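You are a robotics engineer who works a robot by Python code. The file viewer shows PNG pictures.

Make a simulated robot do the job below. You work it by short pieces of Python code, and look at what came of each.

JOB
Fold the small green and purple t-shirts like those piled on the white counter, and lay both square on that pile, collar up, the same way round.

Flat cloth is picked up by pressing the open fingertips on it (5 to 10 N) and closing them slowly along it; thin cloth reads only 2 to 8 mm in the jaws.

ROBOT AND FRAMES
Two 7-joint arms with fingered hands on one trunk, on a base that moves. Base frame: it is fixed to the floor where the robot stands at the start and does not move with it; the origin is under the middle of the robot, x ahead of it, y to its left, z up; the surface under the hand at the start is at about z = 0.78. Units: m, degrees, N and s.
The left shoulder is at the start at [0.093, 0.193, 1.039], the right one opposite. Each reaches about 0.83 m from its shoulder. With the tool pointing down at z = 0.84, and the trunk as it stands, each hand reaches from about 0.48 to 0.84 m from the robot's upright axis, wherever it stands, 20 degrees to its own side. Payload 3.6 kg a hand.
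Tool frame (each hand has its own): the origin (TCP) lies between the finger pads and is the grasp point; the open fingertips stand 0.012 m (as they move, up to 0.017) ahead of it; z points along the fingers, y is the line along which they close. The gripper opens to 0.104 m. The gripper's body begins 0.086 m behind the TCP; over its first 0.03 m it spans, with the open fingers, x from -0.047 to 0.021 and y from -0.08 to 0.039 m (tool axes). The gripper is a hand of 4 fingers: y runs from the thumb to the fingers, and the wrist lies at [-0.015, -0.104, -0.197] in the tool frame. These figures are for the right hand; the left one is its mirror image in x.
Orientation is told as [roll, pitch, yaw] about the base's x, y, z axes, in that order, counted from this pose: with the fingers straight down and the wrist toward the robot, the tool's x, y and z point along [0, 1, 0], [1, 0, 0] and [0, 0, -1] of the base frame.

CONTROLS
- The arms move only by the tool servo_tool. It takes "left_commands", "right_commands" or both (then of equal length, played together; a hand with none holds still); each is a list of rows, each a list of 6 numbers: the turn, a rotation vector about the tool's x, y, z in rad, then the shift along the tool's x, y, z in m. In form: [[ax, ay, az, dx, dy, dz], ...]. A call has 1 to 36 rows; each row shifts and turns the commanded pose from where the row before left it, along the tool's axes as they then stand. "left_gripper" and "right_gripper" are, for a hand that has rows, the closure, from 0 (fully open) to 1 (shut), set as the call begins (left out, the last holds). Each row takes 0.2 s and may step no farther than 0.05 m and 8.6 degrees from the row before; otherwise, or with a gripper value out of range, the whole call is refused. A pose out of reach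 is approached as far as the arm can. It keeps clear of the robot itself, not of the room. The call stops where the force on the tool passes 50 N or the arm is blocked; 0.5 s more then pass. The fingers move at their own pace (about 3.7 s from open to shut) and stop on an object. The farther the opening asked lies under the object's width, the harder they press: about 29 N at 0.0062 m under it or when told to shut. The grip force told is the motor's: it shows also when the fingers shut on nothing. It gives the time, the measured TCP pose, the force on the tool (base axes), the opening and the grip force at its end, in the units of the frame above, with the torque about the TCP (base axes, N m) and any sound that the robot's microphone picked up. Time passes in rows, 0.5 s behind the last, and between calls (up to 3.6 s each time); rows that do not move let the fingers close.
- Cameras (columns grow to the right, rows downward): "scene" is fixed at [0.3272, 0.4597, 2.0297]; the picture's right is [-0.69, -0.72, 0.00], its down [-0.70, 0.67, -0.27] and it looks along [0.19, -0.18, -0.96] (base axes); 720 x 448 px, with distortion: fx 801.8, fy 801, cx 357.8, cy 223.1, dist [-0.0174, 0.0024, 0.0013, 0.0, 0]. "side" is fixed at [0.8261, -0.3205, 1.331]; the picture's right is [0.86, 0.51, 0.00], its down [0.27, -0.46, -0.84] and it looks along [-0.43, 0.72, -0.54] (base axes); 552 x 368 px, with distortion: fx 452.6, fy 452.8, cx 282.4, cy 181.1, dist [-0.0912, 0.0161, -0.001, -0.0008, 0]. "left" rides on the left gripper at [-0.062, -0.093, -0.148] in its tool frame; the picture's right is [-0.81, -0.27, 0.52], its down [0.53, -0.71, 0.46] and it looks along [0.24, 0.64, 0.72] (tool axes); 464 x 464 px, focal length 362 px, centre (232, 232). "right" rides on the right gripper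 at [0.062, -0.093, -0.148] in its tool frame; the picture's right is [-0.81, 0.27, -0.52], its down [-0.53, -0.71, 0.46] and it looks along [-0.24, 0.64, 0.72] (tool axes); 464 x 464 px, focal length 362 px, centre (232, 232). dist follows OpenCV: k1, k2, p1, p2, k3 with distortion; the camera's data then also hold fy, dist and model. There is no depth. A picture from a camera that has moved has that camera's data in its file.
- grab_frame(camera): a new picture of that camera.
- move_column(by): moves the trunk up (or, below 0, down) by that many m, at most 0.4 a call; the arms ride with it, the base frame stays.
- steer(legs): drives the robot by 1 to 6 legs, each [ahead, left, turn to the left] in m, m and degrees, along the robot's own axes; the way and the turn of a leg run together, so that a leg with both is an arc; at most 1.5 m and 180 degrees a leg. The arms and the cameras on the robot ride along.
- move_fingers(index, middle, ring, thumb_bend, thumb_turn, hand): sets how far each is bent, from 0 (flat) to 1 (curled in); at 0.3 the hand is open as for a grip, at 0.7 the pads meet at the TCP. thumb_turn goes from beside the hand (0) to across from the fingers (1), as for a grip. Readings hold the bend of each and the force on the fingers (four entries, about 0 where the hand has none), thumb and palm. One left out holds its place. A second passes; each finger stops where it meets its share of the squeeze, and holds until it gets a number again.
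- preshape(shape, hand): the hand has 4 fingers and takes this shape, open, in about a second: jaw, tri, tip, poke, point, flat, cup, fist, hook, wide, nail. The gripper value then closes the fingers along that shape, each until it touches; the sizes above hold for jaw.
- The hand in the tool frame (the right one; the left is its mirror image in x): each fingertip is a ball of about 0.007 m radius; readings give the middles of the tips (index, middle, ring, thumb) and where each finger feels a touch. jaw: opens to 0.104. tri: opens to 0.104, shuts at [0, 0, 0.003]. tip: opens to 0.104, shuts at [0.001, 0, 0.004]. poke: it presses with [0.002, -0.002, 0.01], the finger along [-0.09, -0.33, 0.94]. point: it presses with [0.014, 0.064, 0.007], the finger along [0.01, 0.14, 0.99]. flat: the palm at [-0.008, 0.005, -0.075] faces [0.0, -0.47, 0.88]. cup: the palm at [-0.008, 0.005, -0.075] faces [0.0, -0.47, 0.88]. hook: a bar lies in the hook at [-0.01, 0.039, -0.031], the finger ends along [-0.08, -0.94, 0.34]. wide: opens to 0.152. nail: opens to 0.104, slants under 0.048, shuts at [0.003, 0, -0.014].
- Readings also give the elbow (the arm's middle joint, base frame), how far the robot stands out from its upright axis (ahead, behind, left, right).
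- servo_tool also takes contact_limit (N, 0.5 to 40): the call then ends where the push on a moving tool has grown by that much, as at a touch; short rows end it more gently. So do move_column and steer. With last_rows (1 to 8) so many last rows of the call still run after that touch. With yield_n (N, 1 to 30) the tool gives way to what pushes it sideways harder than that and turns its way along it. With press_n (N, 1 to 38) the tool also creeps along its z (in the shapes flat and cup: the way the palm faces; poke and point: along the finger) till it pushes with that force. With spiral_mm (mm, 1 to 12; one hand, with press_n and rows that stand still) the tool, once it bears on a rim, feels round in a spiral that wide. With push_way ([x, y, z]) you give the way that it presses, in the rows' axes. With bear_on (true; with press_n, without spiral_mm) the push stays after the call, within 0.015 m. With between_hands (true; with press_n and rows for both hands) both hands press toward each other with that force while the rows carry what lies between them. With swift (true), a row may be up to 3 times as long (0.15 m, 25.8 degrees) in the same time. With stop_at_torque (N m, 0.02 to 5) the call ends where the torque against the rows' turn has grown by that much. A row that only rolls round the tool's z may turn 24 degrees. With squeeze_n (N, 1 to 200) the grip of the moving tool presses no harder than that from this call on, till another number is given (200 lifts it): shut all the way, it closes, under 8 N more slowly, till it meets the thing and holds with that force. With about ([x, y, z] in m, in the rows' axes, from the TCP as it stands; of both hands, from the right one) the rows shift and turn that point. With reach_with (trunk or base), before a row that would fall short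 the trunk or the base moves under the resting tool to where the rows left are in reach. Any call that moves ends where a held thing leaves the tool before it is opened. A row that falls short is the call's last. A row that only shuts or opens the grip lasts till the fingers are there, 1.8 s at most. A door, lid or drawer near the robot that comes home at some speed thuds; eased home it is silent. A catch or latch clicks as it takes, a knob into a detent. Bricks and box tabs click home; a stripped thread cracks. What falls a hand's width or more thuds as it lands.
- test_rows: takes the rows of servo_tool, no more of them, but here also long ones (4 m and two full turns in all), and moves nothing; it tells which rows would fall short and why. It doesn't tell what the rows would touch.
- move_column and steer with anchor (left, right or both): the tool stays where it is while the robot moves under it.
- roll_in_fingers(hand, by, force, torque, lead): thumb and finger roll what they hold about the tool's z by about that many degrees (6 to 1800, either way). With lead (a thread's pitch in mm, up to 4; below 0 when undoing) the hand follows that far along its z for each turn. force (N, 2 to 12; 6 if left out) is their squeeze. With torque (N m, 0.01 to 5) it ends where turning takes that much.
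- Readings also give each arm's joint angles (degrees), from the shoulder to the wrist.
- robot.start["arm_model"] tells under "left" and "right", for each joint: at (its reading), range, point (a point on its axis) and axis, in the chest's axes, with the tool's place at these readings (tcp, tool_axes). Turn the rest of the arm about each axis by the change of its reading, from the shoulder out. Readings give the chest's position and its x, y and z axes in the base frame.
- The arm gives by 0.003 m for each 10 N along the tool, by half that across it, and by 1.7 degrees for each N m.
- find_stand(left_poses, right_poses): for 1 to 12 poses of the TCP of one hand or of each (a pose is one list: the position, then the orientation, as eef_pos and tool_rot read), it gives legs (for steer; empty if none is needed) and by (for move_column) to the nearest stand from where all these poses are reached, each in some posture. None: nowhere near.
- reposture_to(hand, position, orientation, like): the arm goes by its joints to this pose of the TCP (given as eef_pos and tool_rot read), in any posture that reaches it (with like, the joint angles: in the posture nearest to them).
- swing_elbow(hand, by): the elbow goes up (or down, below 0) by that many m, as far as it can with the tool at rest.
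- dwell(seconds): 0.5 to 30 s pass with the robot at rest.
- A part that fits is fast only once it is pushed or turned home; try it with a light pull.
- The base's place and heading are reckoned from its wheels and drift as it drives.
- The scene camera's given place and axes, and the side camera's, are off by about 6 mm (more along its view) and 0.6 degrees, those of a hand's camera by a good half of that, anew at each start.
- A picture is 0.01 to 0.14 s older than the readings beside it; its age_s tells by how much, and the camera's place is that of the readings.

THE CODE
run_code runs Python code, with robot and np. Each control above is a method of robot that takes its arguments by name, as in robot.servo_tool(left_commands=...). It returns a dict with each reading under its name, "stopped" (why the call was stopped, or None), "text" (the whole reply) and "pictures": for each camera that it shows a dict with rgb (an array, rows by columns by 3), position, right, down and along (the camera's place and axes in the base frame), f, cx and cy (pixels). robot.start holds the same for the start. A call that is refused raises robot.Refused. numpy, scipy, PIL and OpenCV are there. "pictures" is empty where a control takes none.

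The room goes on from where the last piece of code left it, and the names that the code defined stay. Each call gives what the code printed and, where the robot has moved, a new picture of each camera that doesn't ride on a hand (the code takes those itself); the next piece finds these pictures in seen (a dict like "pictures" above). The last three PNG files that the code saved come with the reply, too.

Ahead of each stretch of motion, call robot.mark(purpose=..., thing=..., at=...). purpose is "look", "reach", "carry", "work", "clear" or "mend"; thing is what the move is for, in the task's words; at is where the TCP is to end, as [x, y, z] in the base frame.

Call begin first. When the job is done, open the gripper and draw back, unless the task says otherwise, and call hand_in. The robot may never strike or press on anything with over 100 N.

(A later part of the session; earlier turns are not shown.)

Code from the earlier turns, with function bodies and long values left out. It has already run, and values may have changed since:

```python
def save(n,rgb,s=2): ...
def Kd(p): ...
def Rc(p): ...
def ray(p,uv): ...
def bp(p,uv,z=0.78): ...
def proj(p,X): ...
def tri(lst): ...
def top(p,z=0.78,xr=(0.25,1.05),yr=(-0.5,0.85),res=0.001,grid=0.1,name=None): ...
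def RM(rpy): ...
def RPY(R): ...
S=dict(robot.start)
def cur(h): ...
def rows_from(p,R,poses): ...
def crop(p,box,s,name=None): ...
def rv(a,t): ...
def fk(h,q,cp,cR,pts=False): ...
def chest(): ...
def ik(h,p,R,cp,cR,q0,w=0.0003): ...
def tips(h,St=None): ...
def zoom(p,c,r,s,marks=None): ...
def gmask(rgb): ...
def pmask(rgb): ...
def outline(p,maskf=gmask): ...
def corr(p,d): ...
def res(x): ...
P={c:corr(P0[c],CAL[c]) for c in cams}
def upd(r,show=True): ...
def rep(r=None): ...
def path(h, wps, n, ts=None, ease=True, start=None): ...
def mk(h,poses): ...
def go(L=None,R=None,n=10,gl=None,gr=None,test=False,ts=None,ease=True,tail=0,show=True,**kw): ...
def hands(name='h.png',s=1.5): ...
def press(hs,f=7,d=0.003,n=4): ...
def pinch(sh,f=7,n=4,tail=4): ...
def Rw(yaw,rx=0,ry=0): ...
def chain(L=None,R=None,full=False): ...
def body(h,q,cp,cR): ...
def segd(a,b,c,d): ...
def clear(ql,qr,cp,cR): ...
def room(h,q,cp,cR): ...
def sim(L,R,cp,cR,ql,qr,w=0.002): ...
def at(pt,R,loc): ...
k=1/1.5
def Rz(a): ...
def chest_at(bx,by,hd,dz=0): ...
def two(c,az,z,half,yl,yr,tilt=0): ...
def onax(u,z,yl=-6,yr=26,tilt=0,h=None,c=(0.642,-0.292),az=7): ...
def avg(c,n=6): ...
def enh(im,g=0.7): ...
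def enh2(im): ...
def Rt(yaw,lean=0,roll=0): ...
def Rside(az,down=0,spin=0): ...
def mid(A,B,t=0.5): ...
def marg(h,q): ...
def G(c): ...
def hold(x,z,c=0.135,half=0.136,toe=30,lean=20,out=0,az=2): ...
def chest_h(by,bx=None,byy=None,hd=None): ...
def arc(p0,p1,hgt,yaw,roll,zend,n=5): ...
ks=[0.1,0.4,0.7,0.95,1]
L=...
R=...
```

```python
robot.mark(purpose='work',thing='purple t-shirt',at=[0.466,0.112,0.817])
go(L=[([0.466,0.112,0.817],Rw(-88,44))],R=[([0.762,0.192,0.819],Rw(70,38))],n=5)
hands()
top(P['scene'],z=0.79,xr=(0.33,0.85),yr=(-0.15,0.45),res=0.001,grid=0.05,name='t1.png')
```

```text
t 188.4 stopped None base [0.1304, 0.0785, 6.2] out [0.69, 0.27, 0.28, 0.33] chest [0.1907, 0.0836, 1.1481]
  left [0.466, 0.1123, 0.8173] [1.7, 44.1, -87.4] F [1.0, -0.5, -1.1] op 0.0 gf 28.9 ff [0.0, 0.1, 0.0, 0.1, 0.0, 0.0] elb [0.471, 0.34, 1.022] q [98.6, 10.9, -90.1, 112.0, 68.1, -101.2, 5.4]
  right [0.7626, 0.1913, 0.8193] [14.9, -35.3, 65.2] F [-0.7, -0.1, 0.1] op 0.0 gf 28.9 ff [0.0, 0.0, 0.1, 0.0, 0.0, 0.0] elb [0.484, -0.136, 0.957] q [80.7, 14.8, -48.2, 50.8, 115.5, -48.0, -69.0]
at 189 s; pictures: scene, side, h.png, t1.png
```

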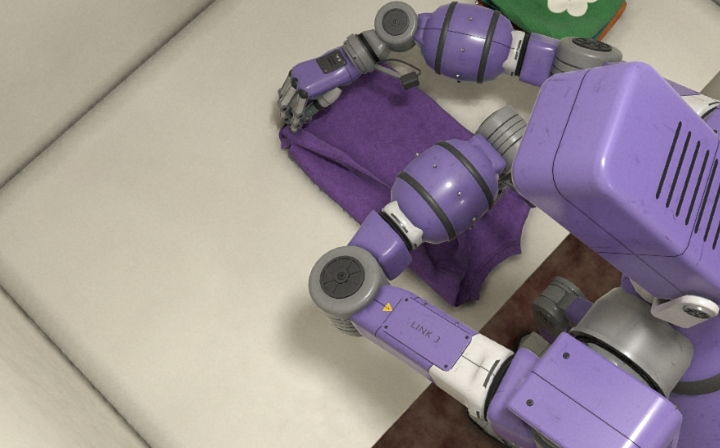

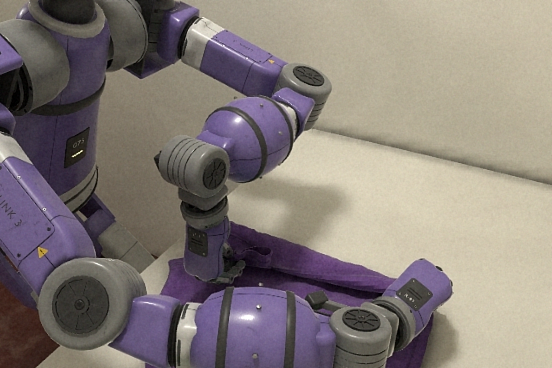

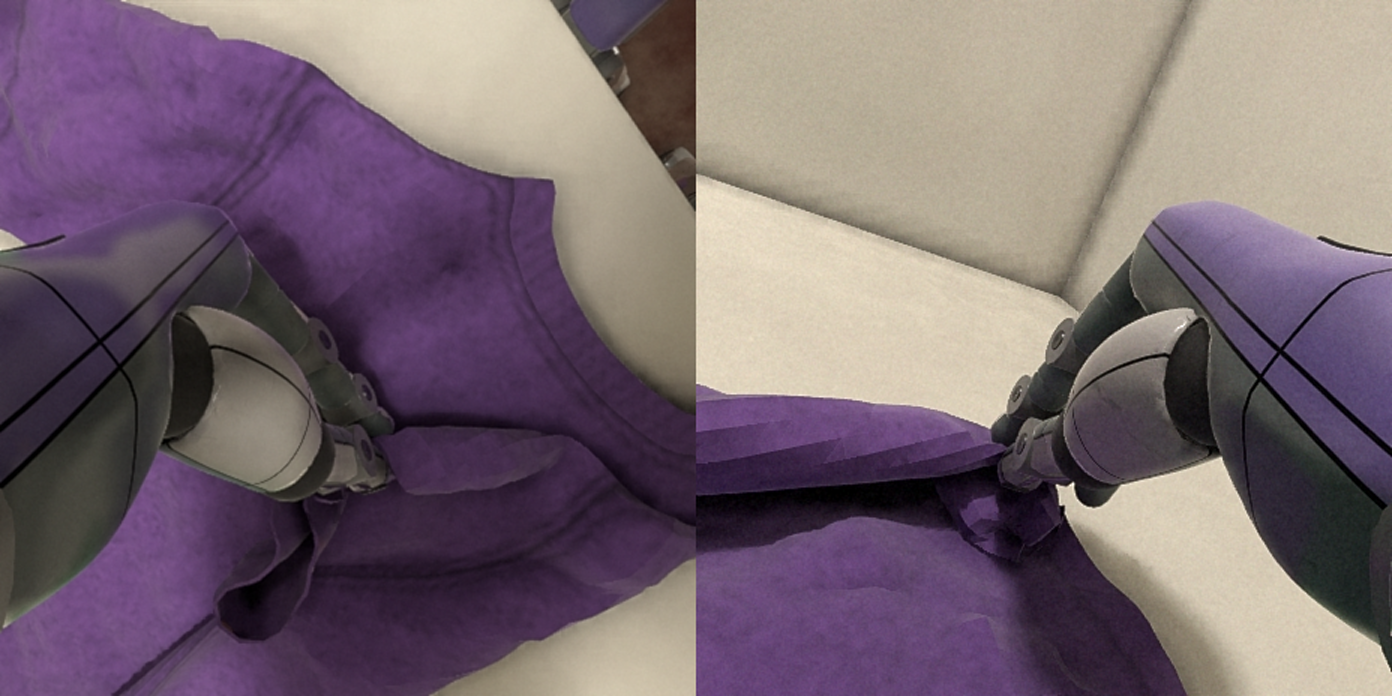

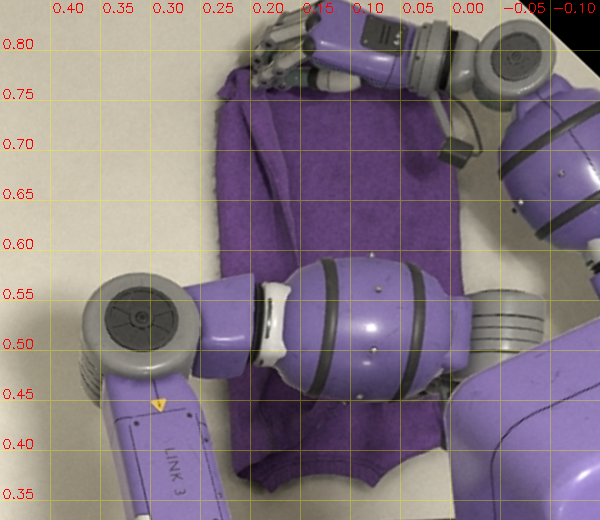

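```python
robot.mark(purpose='clear',thing='purple t-shirt',at=[0.48,0.13,0.865])
L=[([0.466,0.110,0.82],Rw(-88,43)),([0.467,0.104,0.838],Rw(-88,36)),([0.48,0.135,0.872],Rw(-88,5))]
R=[([0.762,0.190,0.821],Rw(70,37)),([0.762,0.183,0.838],Rw(70,30)),([0.755,0.195,0.868],Rw(70,3))]
go(L=L,R=R,n=12,ts=[4.5,7,12],ease=False,gl=0.64,gr=0.64)
hands()
top(P['scene'],z=0.79,xr=(0.33,0.85),yr=(-0.15,0.45),res=0.001,grid=0.05,name='t1.png')
```

```text
t 191.4 stopped None base [0.1304, 0.0785, 6.2] out [0.69, 0.27, 0.45, 0.32] chest [0.1907, 0.0836, 1.1484]
  left [0.4804, 0.1348, 0.8724] [0.6, 5.1, -88.0] F [-0.3, -0.1, -0.4] op 0.0399 gf 0.1 ff [0.0, 0.0, 0.0, 0.0, 0.1, 0.0] elb [0.388, 0.486, 1.019] q [89.9, 41.2, -69.0, 128.3, 79.0, -72.5, -14.1]
  right [0.7541, 0.1961, 0.8673] [1.3, -3.1, 69.8] F [-0.1, -0.4, 0.1] op 0.0383 gf 0.1 ff [0.0, 0.0, 0.0, 0.0, 0.1, 0.0] elb [0.533, -0.128, 1.065] q [105.4, 15.5, -77.9, 62.6, 89.1, -52.9, -22.7]
at 191 s; pictures: scene, side, h.png, t1.png
```

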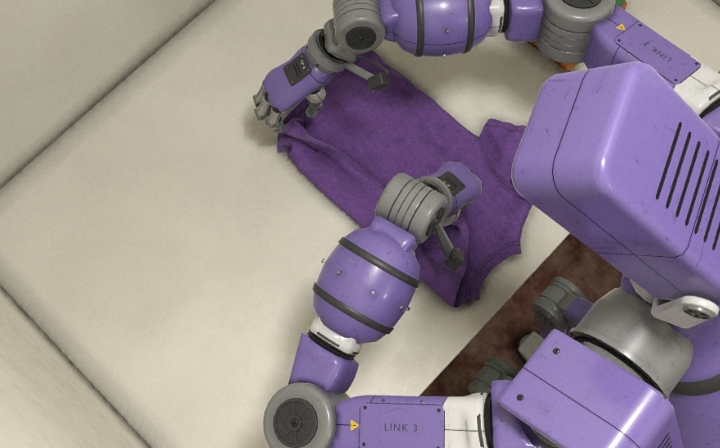

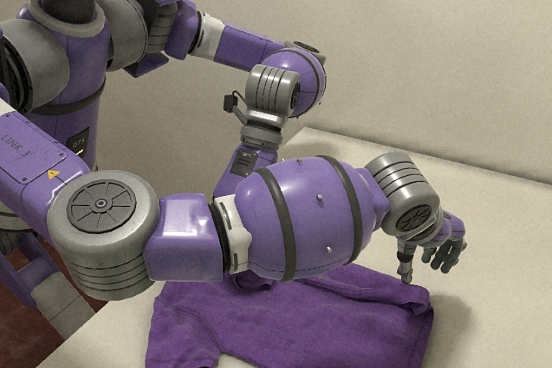

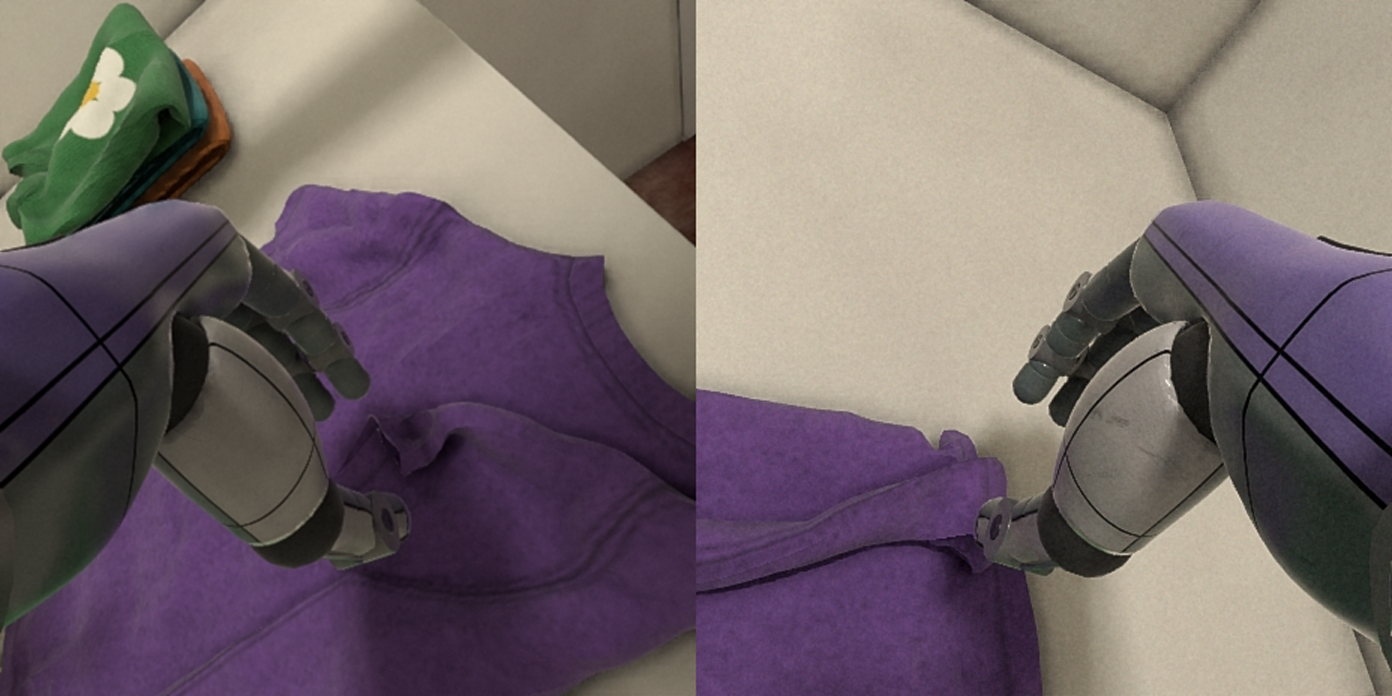

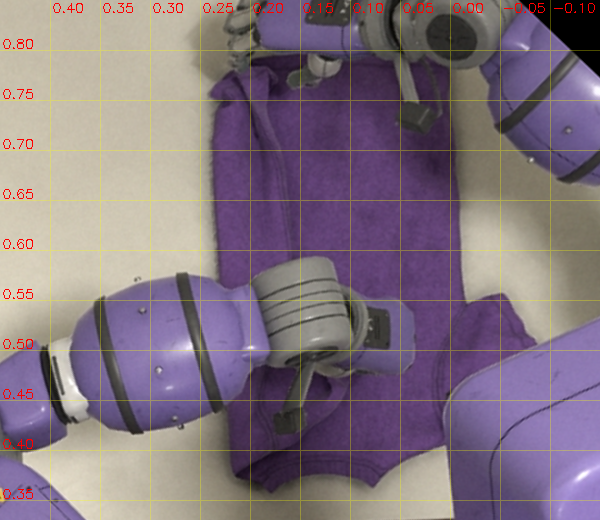

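```python
L=[([0.482,0.128,0.812],[0,0,-88]),([0.482,0.09,0.81],[0,0,-88]),([0.482,0.045,0.809],[0,0,-88]),([0.486,0.0,0.838],[0,0,-88]),([0.492,-0.058,0.83],[0,0,-88])]
R=[([0.752,0.206,0.809],[0,0,70]),([0.753,0.168,0.807],[0,0,70]),([0.754,0.122,0.806],[0,0,70]),([0.763,0.08,0.835],[0,0,73]),([0.773,0.024,0.828],[0,0,78])]
robot.mark(purpose='mend',thing='purple t-shirt',at=[0.482,0.045,0.809])
go(L=L,R=R,n=18,ts=[4,7.5,11,14,18],ease=False,gl=0.63,gr=0.69)
hands()
top(P['scene'],z=0.79,xr=(0.33,0.85),yr=(-0.15,0.45),res=0.001,grid=0.05,name='t1.png')
```

```text
t 195.3 stopped None base [0.1304, 0.0785, 6.2] out [0.68, 0.27, 0.27, 0.4] chest [0.1908, 0.0833, 1.1481]
  left [0.491, -0.059, 0.8292] [-0.3, 0.5, -88.1] F [-0.4, 0.3, -0.1] op 0.0399 gf 0.0 ff [0.1, 0.0, 0.1, 0.0, 0.0, 0.0] elb [0.446, 0.322, 0.968] q [86.1, 8.1, -76.9, 105.9, 61.9, -68.5, -5.0]
  right [0.7737, 0.0229, 0.8286] [-0.2, 0.0, 78.2] F [-0.2, 0.1, -0.4] op 0.0314 gf 0.1 ff [0.0, 0.0, 0.1, 0.0, 0.1, 0.0] elb [0.51, -0.215, 1.051] q [100.6, 31.5, -73.4, 60.0, 101.4, -61.9, -53.5]
at 195 s; pictures: scene, side, h.png, t1.png
```

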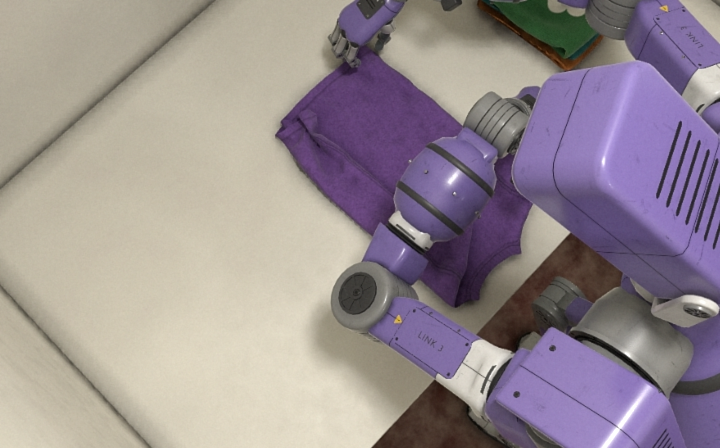

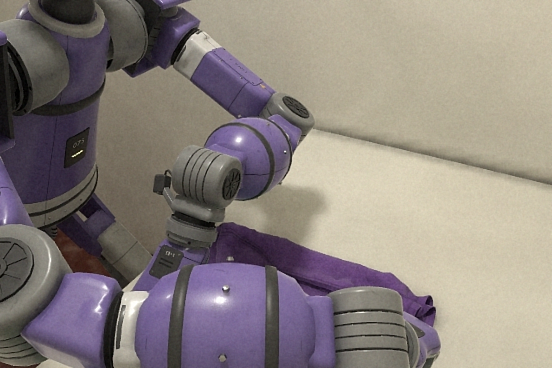

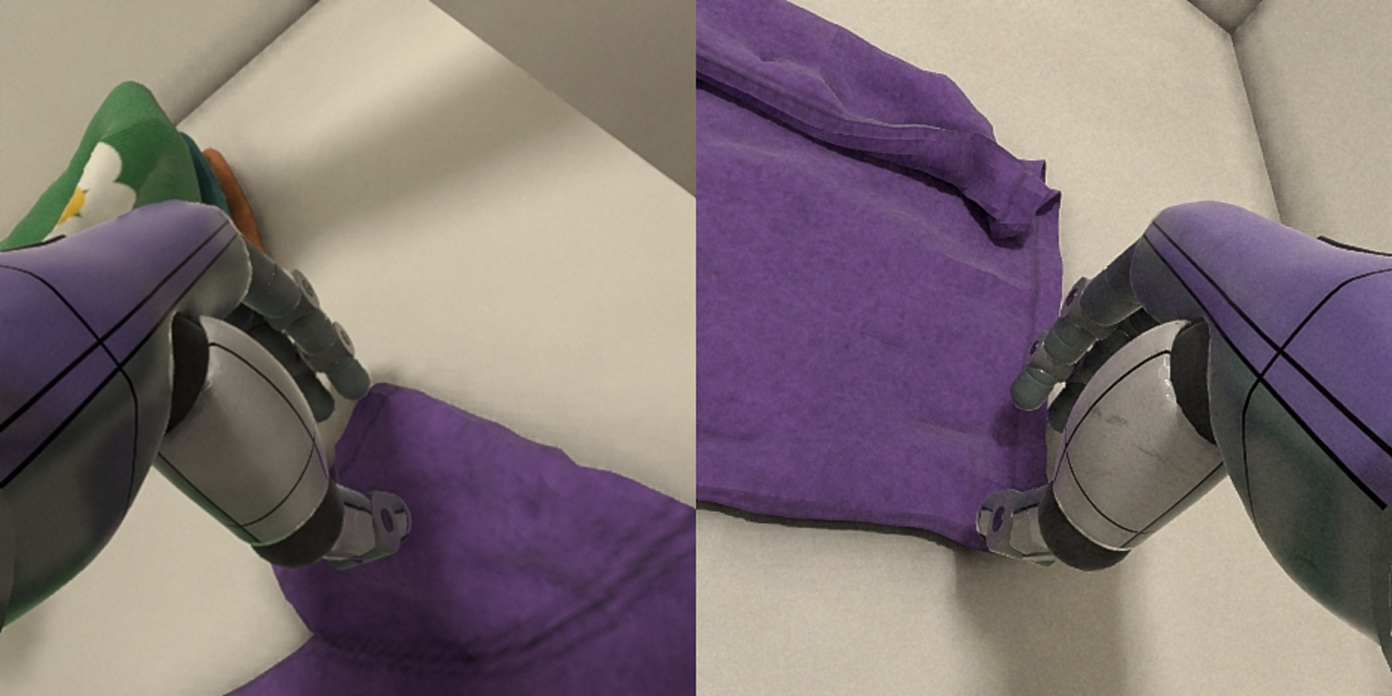

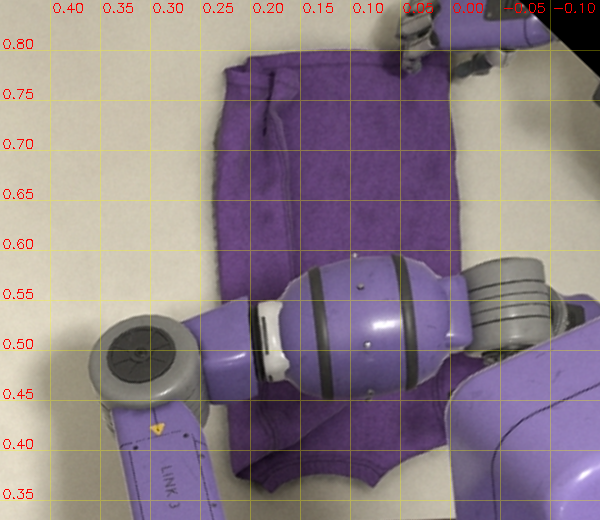

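```python
print(bp(P['left'],[(381*k,383*k),(335*k,445*k),(275*k,570*k)],0.79).round(3),bp(P['right'],[((975-696)*k,548*k),((850-696)*k,522*k),((1060-696)*k,300*k)],0.786).round(3))
robot.mark(purpose='reach',thing='purple t-shirt',at=[0.492,-0.06,0.797])
go(L=[([0.493,-0.06,0.802],[0,0,-88])],R=[([0.771,0.025,0.802],[0,0,78])],n=3,show=False)
press(['left','right'],d=0.005)
print(S['left_fingertips'],S['right_fingertips'])
robot.mark(purpose='work',thing='purple t-shirt',at=[0.492,-0.048,0.794])
pinch({'left':-0.012,'right':0.010},tail=4)
print(S['left_fingertips'],S['right_fingertips'])
hands()
top(P['scene'],z=0.79,xr=(0.33,0.85),yr=(-0.15,0.45),res=0.001,grid=0.05,name='t1.png')
```

```text
[[ 0.483 -0.105  0.79 ]
 [ 0.512 -0.089  0.79 ]
 [ 0.553 -0.051  0.79 ]] [[ 0.779 -0.001  0.786]
 [ 0.732 -0.004  0.786]
 [ 0.804  0.136  0.786]]
t 197.9 stopped None base [0.1304, 0.0785, 6.2] out [0.68, 0.27, 0.27, 0.39] chest [0.1897, 0.0839, 1.1482]
  left [0.4932, -0.0602, 0.7939] [-0.1, -0.7, -88.1] F [-0.2, 1.2, 9.1] op 0.0363 gf 0.0 ff [0.0, 0.0, 0.1, 0.0, 0.0, 0.0] elb [0.433, 0.324, 0.951] q [82.5, 8.8, -78.8, 102.7, 59.6, -63.8, -8.9]
  right [0.7714, 0.0264, 0.7926] [-0.3, -0.3, 78.2] F [-0.4, -0.2, 7.9] op 0.0333 gf 0.1 ff [0.0, 0.1, 0.0, 0.0, 0.0, 0.0] elb [0.507, -0.205, 1.032] q [96.8, 29.6, -72.5, 56.6, 100.8, -59.4, -57.0]
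[[-0.0058, 0.0245, 0.0047], [0.0107, 0.0261, 0.0046], [0.0272, 0.0268, 0.0001], [0.0007, -0.0266, 0.0032]] [[0.0067, 0.022, 0.0028], [-0.0112, 0.0233, 0.0031], [-0.0268, 0.022, -0.0002], [0.0, -0.0234, 0.0038]]
t 200.0 stopped None base [0.1305, 0.0785, 6.2] out [0.68, 0.27, 0.28, 0.39] chest [0.1898, 0.0839, 1.1482]
  left [0.492, -0.0483, 0.7941] [-0.1, -0.6, -88.2] F [-0.4, 0.3, 6.3] op 0.0 gf 29.1 ff [0.1, 0.0, 0.0, 0.0, 0.0, 0.0] elb [0.431, 0.335, 0.951] q [82.3, 10.9, -78.5, 104.5, 60.0, -64.0, -9.2]
  right [0.7737, 0.0372, 0.7941] [-0.4, -0.3, 78.2] F [-0.1, 0.4, 8.4] op 0.0 gf 28.9 ff [0.1, 0.0, 0.0, 0.0, 0.0, 0.0] elb [0.51, -0.197, 1.033] q [97.2, 28.0, -72.6, 55.6, 100.2, -59.3, -56.4]
[[-0.0068, 0.004, 0.0035], [0.0108, 0.0038, 0.0035], [0.0279, -0.0004, 0.0008], [0.001, -0.0083, 0.0039]] [[0.0065, 0.0049, 0.0057], [-0.0108, 0.0046, 0.0049], [-0.0264, -0.0009, 0.0011], [-0.0003, -0.0088, 0.0054]]
at 200 s; pictures: scene, side, h.png, t1.png
```

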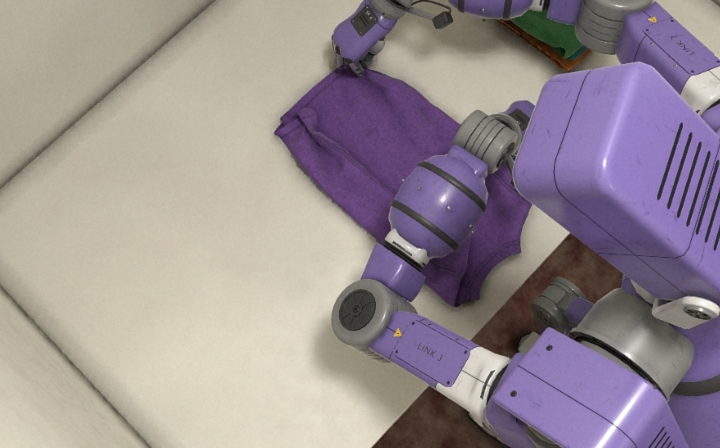

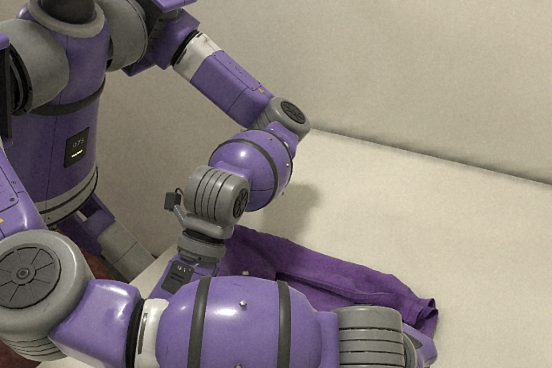

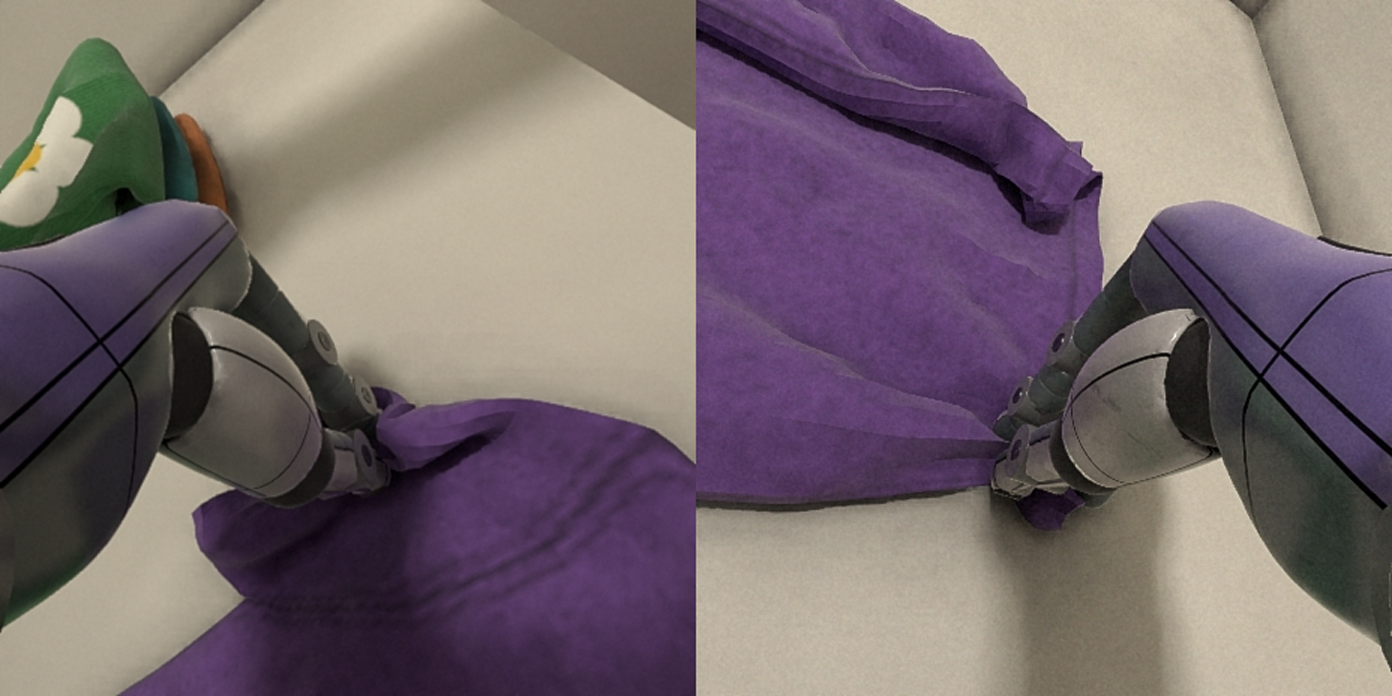

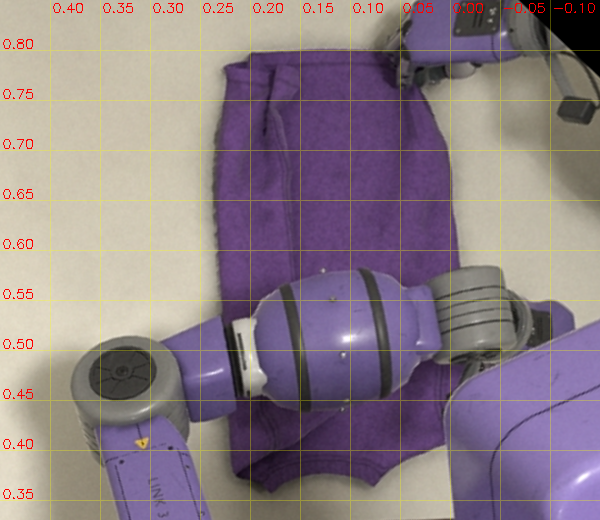

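```python
for rr,yw in [(40,72),(34,70),(28,68)]:
    L=[(p,Rw(-88,-32*k_)) for p,k_ in zip([[0.489,-0.036,0.835],[0.485,0.0,0.868],[0.481,0.05,0.879],[0.477,0.104,0.864],[0.472,0.146,0.827]],ks)]
    R=[(p,Rw(78+(yw-78)*k_,-rr*k_)) for p,k_ in zip([[0.773,0.04,0.81],[0.773,0.05,0.822],[0.773,0.064,0.828],[0.773,0.08,0.828],[0.773,0.094,0.821]],ks)]
    robot.mark(purpose='work',thing='purple t-shirt',at=L[-1][0])
    if go(L=L,R=R,n=16,ts=[1,2,3,4,5]): break
hands()
top(P['scene'],z=0.79,xr=(0.33,0.85),yr=(-0.15,0.45),res=0.001,grid=0.05,name='t1.png')
```

```text
t 203.9 stopped None base [0.1304, 0.0785, 6.2] out [0.7, 0.27, 0.51, 0.26] chest [0.1906, 0.0836, 1.1487]
  left [0.4719, 0.1473, 0.8246] [-1.2, -31.4, -87.1] F [-0.2, 0.5, -0.1] op 0.0 gf 29.0 ff [0.0, 0.0, 0.0, 0.0, 0.0, 0.0] elb [0.261, 0.526, 0.964] q [55.4, 54.0, -51.3, 117.4, 113.4, -46.7, -69.3]
  right [0.7731, 0.0919, 0.8156] [-14.1, 38.4, 67.1] F [-0.9, 0.3, -0.3] op 0.0 gf 29.2 ff [0.0, 0.1, 0.1, 0.0, 0.0, 0.0] elb [0.528, -0.028, 1.082] q [110.0, -2.8, -91.9, 32.3, 75.0, -76.5, -31.5]
at 204 s; pictures: scene, side, h.png, t1.png
```

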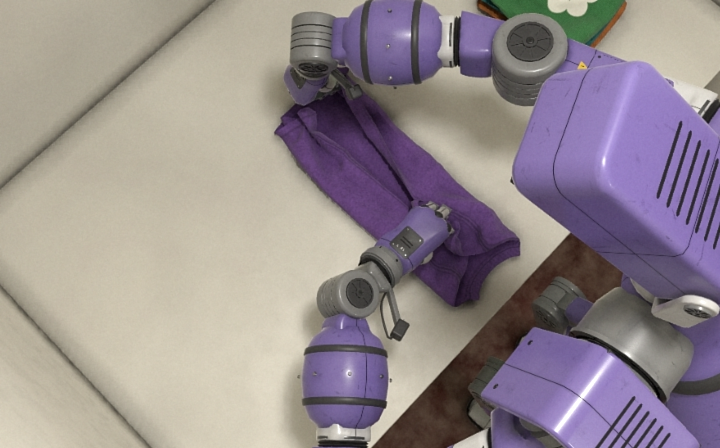

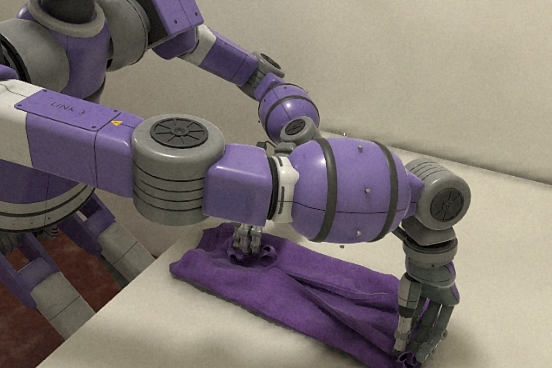

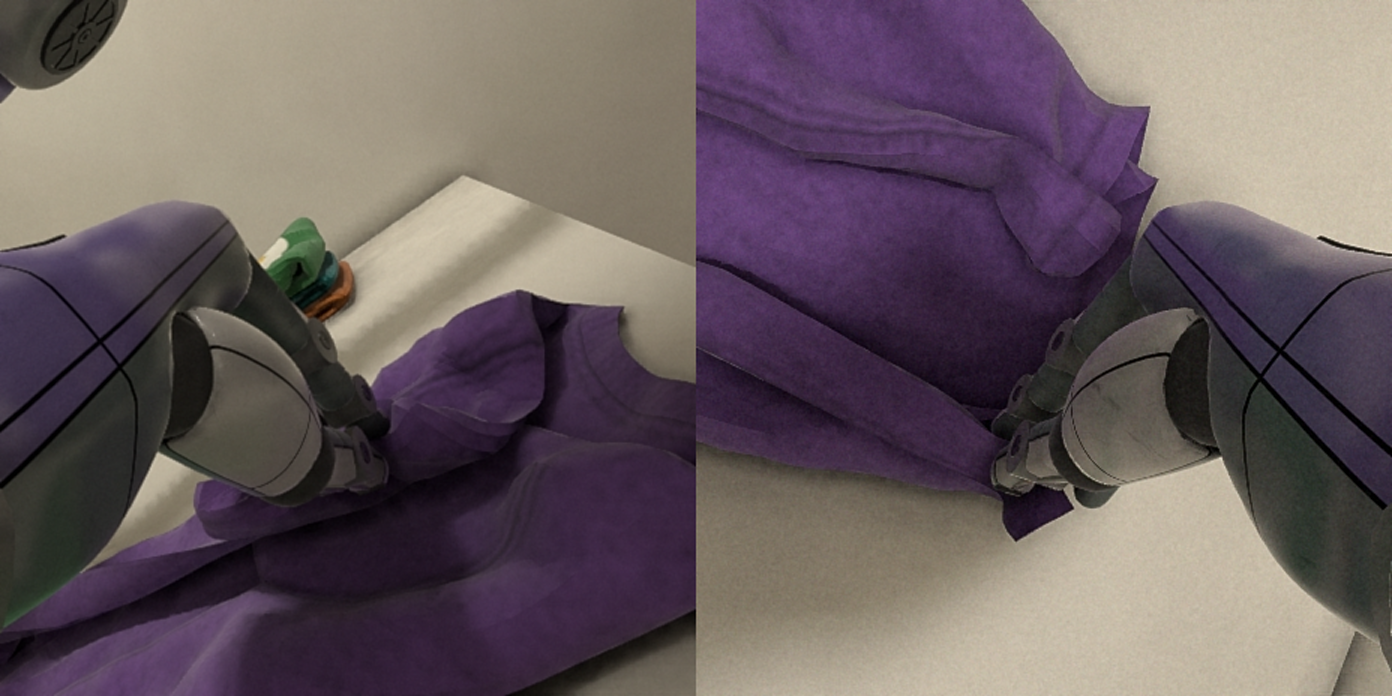

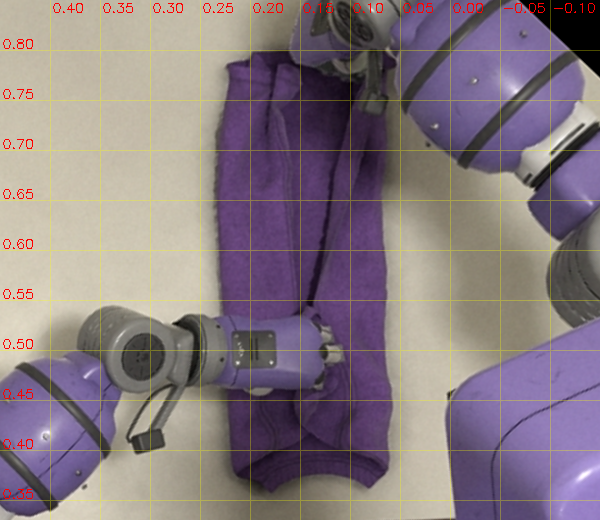

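```python
print(cur('left'), cur('right'))
hands()
```

```text
(array([0.4719, 0.1473, 0.8246]), array([[ 0.99905235,  0.04318364,  0.00543803],
       [ 0.03968462, -0.8524577 , -0.52128782],
       [-0.01787542,  0.52100963, -0.8533636 ]])) (array([0.7731, 0.0919, 0.8156]), array([[-0.95231454,  0.30495389, -0.01000685],
       [ 0.2380058 ,  0.72192698, -0.64974971],
       [-0.19091949, -0.62114778, -0.76008235]]))
at 204 s; pictures: h.png
```

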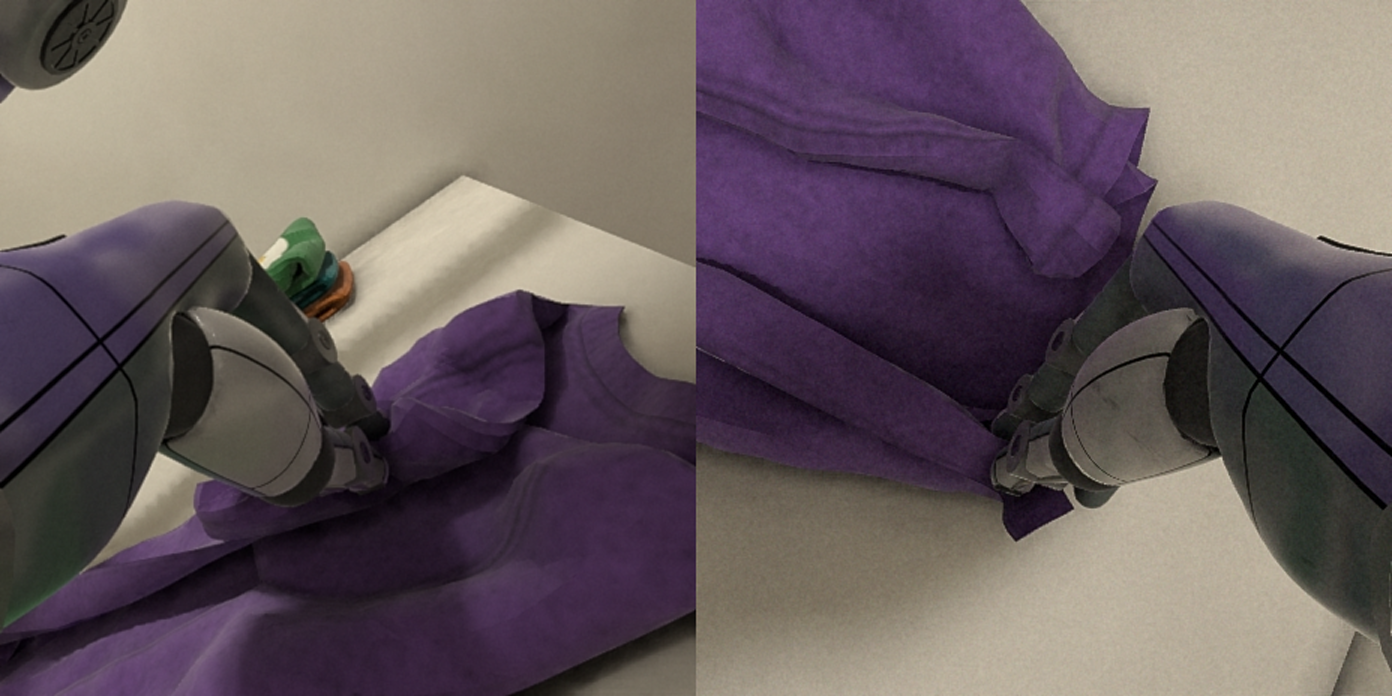

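```python
save('s.png',P['scene']['rgb'],2); save('d.png',P['side']['rgb'],2.5)
top(P['scene'],0.79,(0.25,0.95),(-0.5,0.45),0.001,0.1,'t.png')
```

```text
at 204 s; pictures: s.png, d.png, t.png
```

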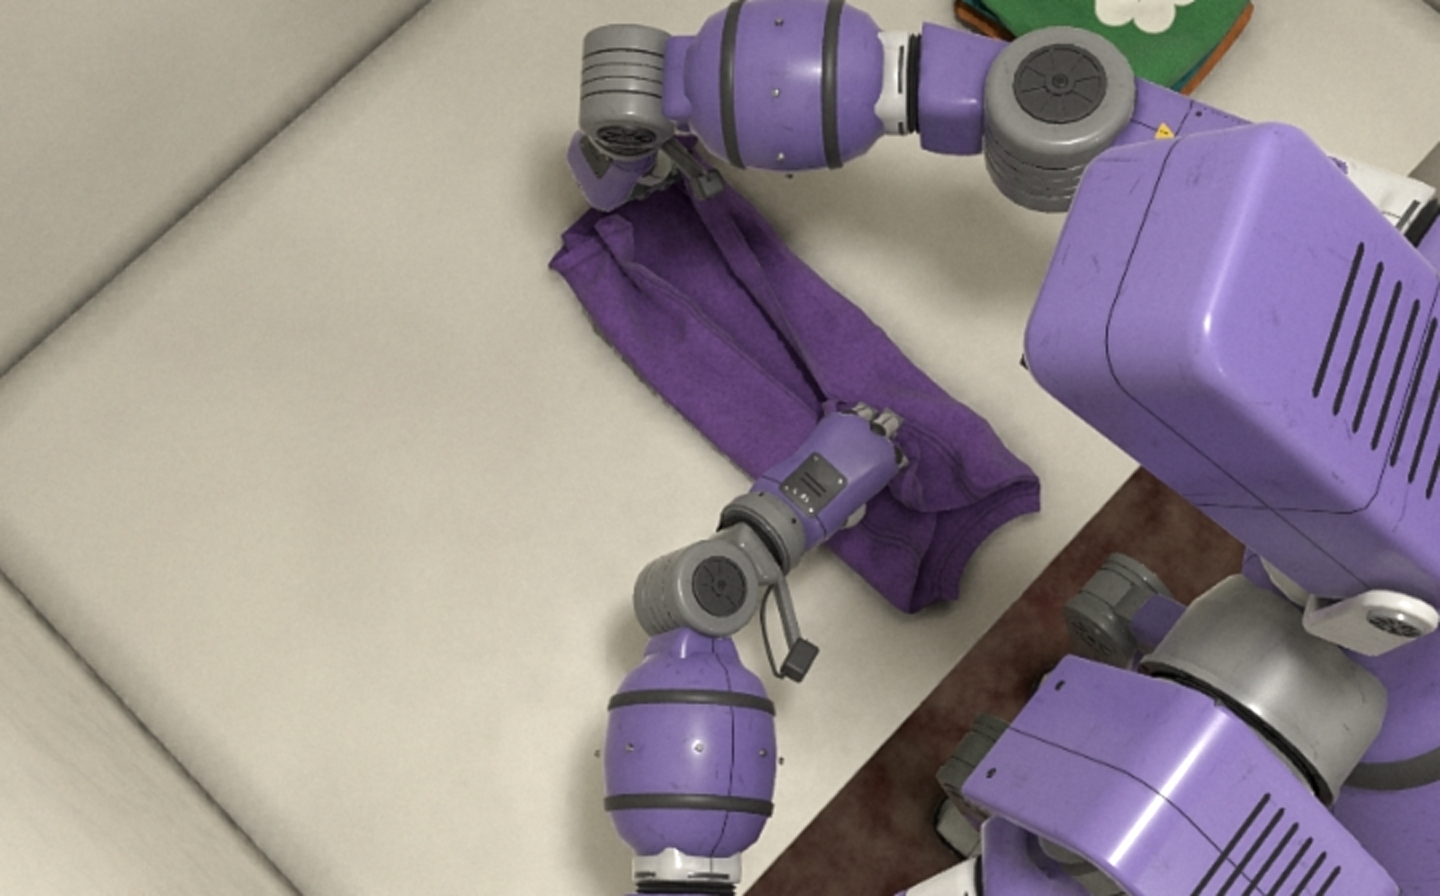

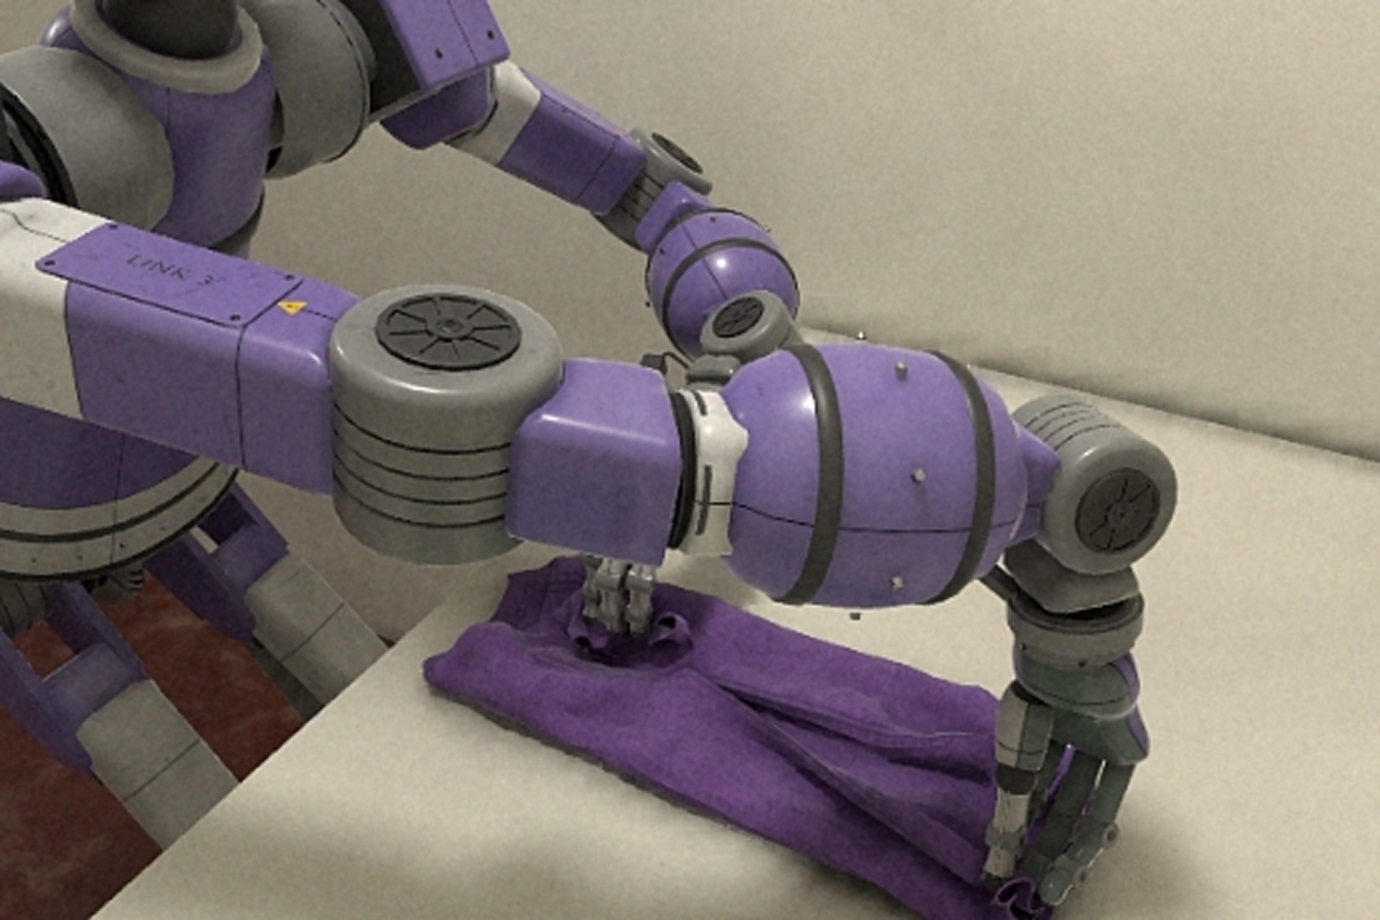

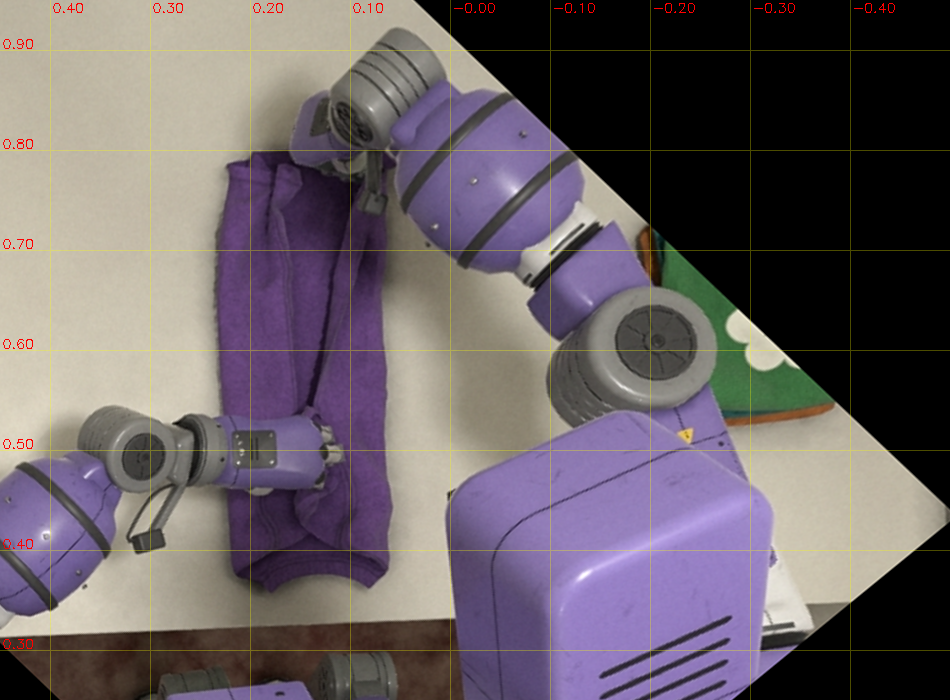

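```python
pl,Rl=cur('left'); pr,Rr=cur('right')
robot.mark(purpose='clear',thing='purple t-shirt',at=[0.472,0.165,0.875])
L=[(pl+[0,0.001,0],Rl),(pl+[0,0.018,0.008],Rw(-88,-22)),((0.472,0.17,0.875),Rw(-88,0))]
R=[(pr+[0,0.001,0.002],Rr),(pr+[0,0.018,0.012],Rw(72,-28)),((0.773,0.11,0.875),Rw(72,0))]
r=go(L,R,n=14,ts=[4.5,8,14],ease=False,gl=0.63,gr=0.63)
hands(); top(P['scene'],0.79,(0.25,0.95),(-0.1,0.45),0.0007,0.1,'t.png'); save('d.png',P['side']['rgb'],2.5)
```

```text
t 208.1 stopped None base [0.1304, 0.0784, 6.2] out [0.7, 0.27, 0.49, 0.37] chest [0.1907, 0.0835, 1.1487]
  left [0.4718, 0.1693, 0.8752] [-0.2, -0.5, -88.1] F [-0.2, 0.2, -0.2] op 0.0389 gf 0.0 ff [0.0, 0.1, 0.0, 0.1, 0.0, 0.0] elb [0.34, 0.52, 1.014] q [81.7, 50.5, -60.4, 130.5, 85.6, -69.0, -24.1]
  right [0.7727, 0.1098, 0.8751] [0.0, -0.4, 72.0] F [0.1, 0.2, -0.4] op 0.0389 gf 0.1 ff [0.1, 0.0, 0.0, 0.1, 0.0, 0.0] elb [0.5269, -0.1751, 1.068] q [105.0, 24.1, -73.9, 63.7, 92.6, -59.8, -33.1]
at 208 s; pictures: scene, side, h.png, t.png, d.png
```

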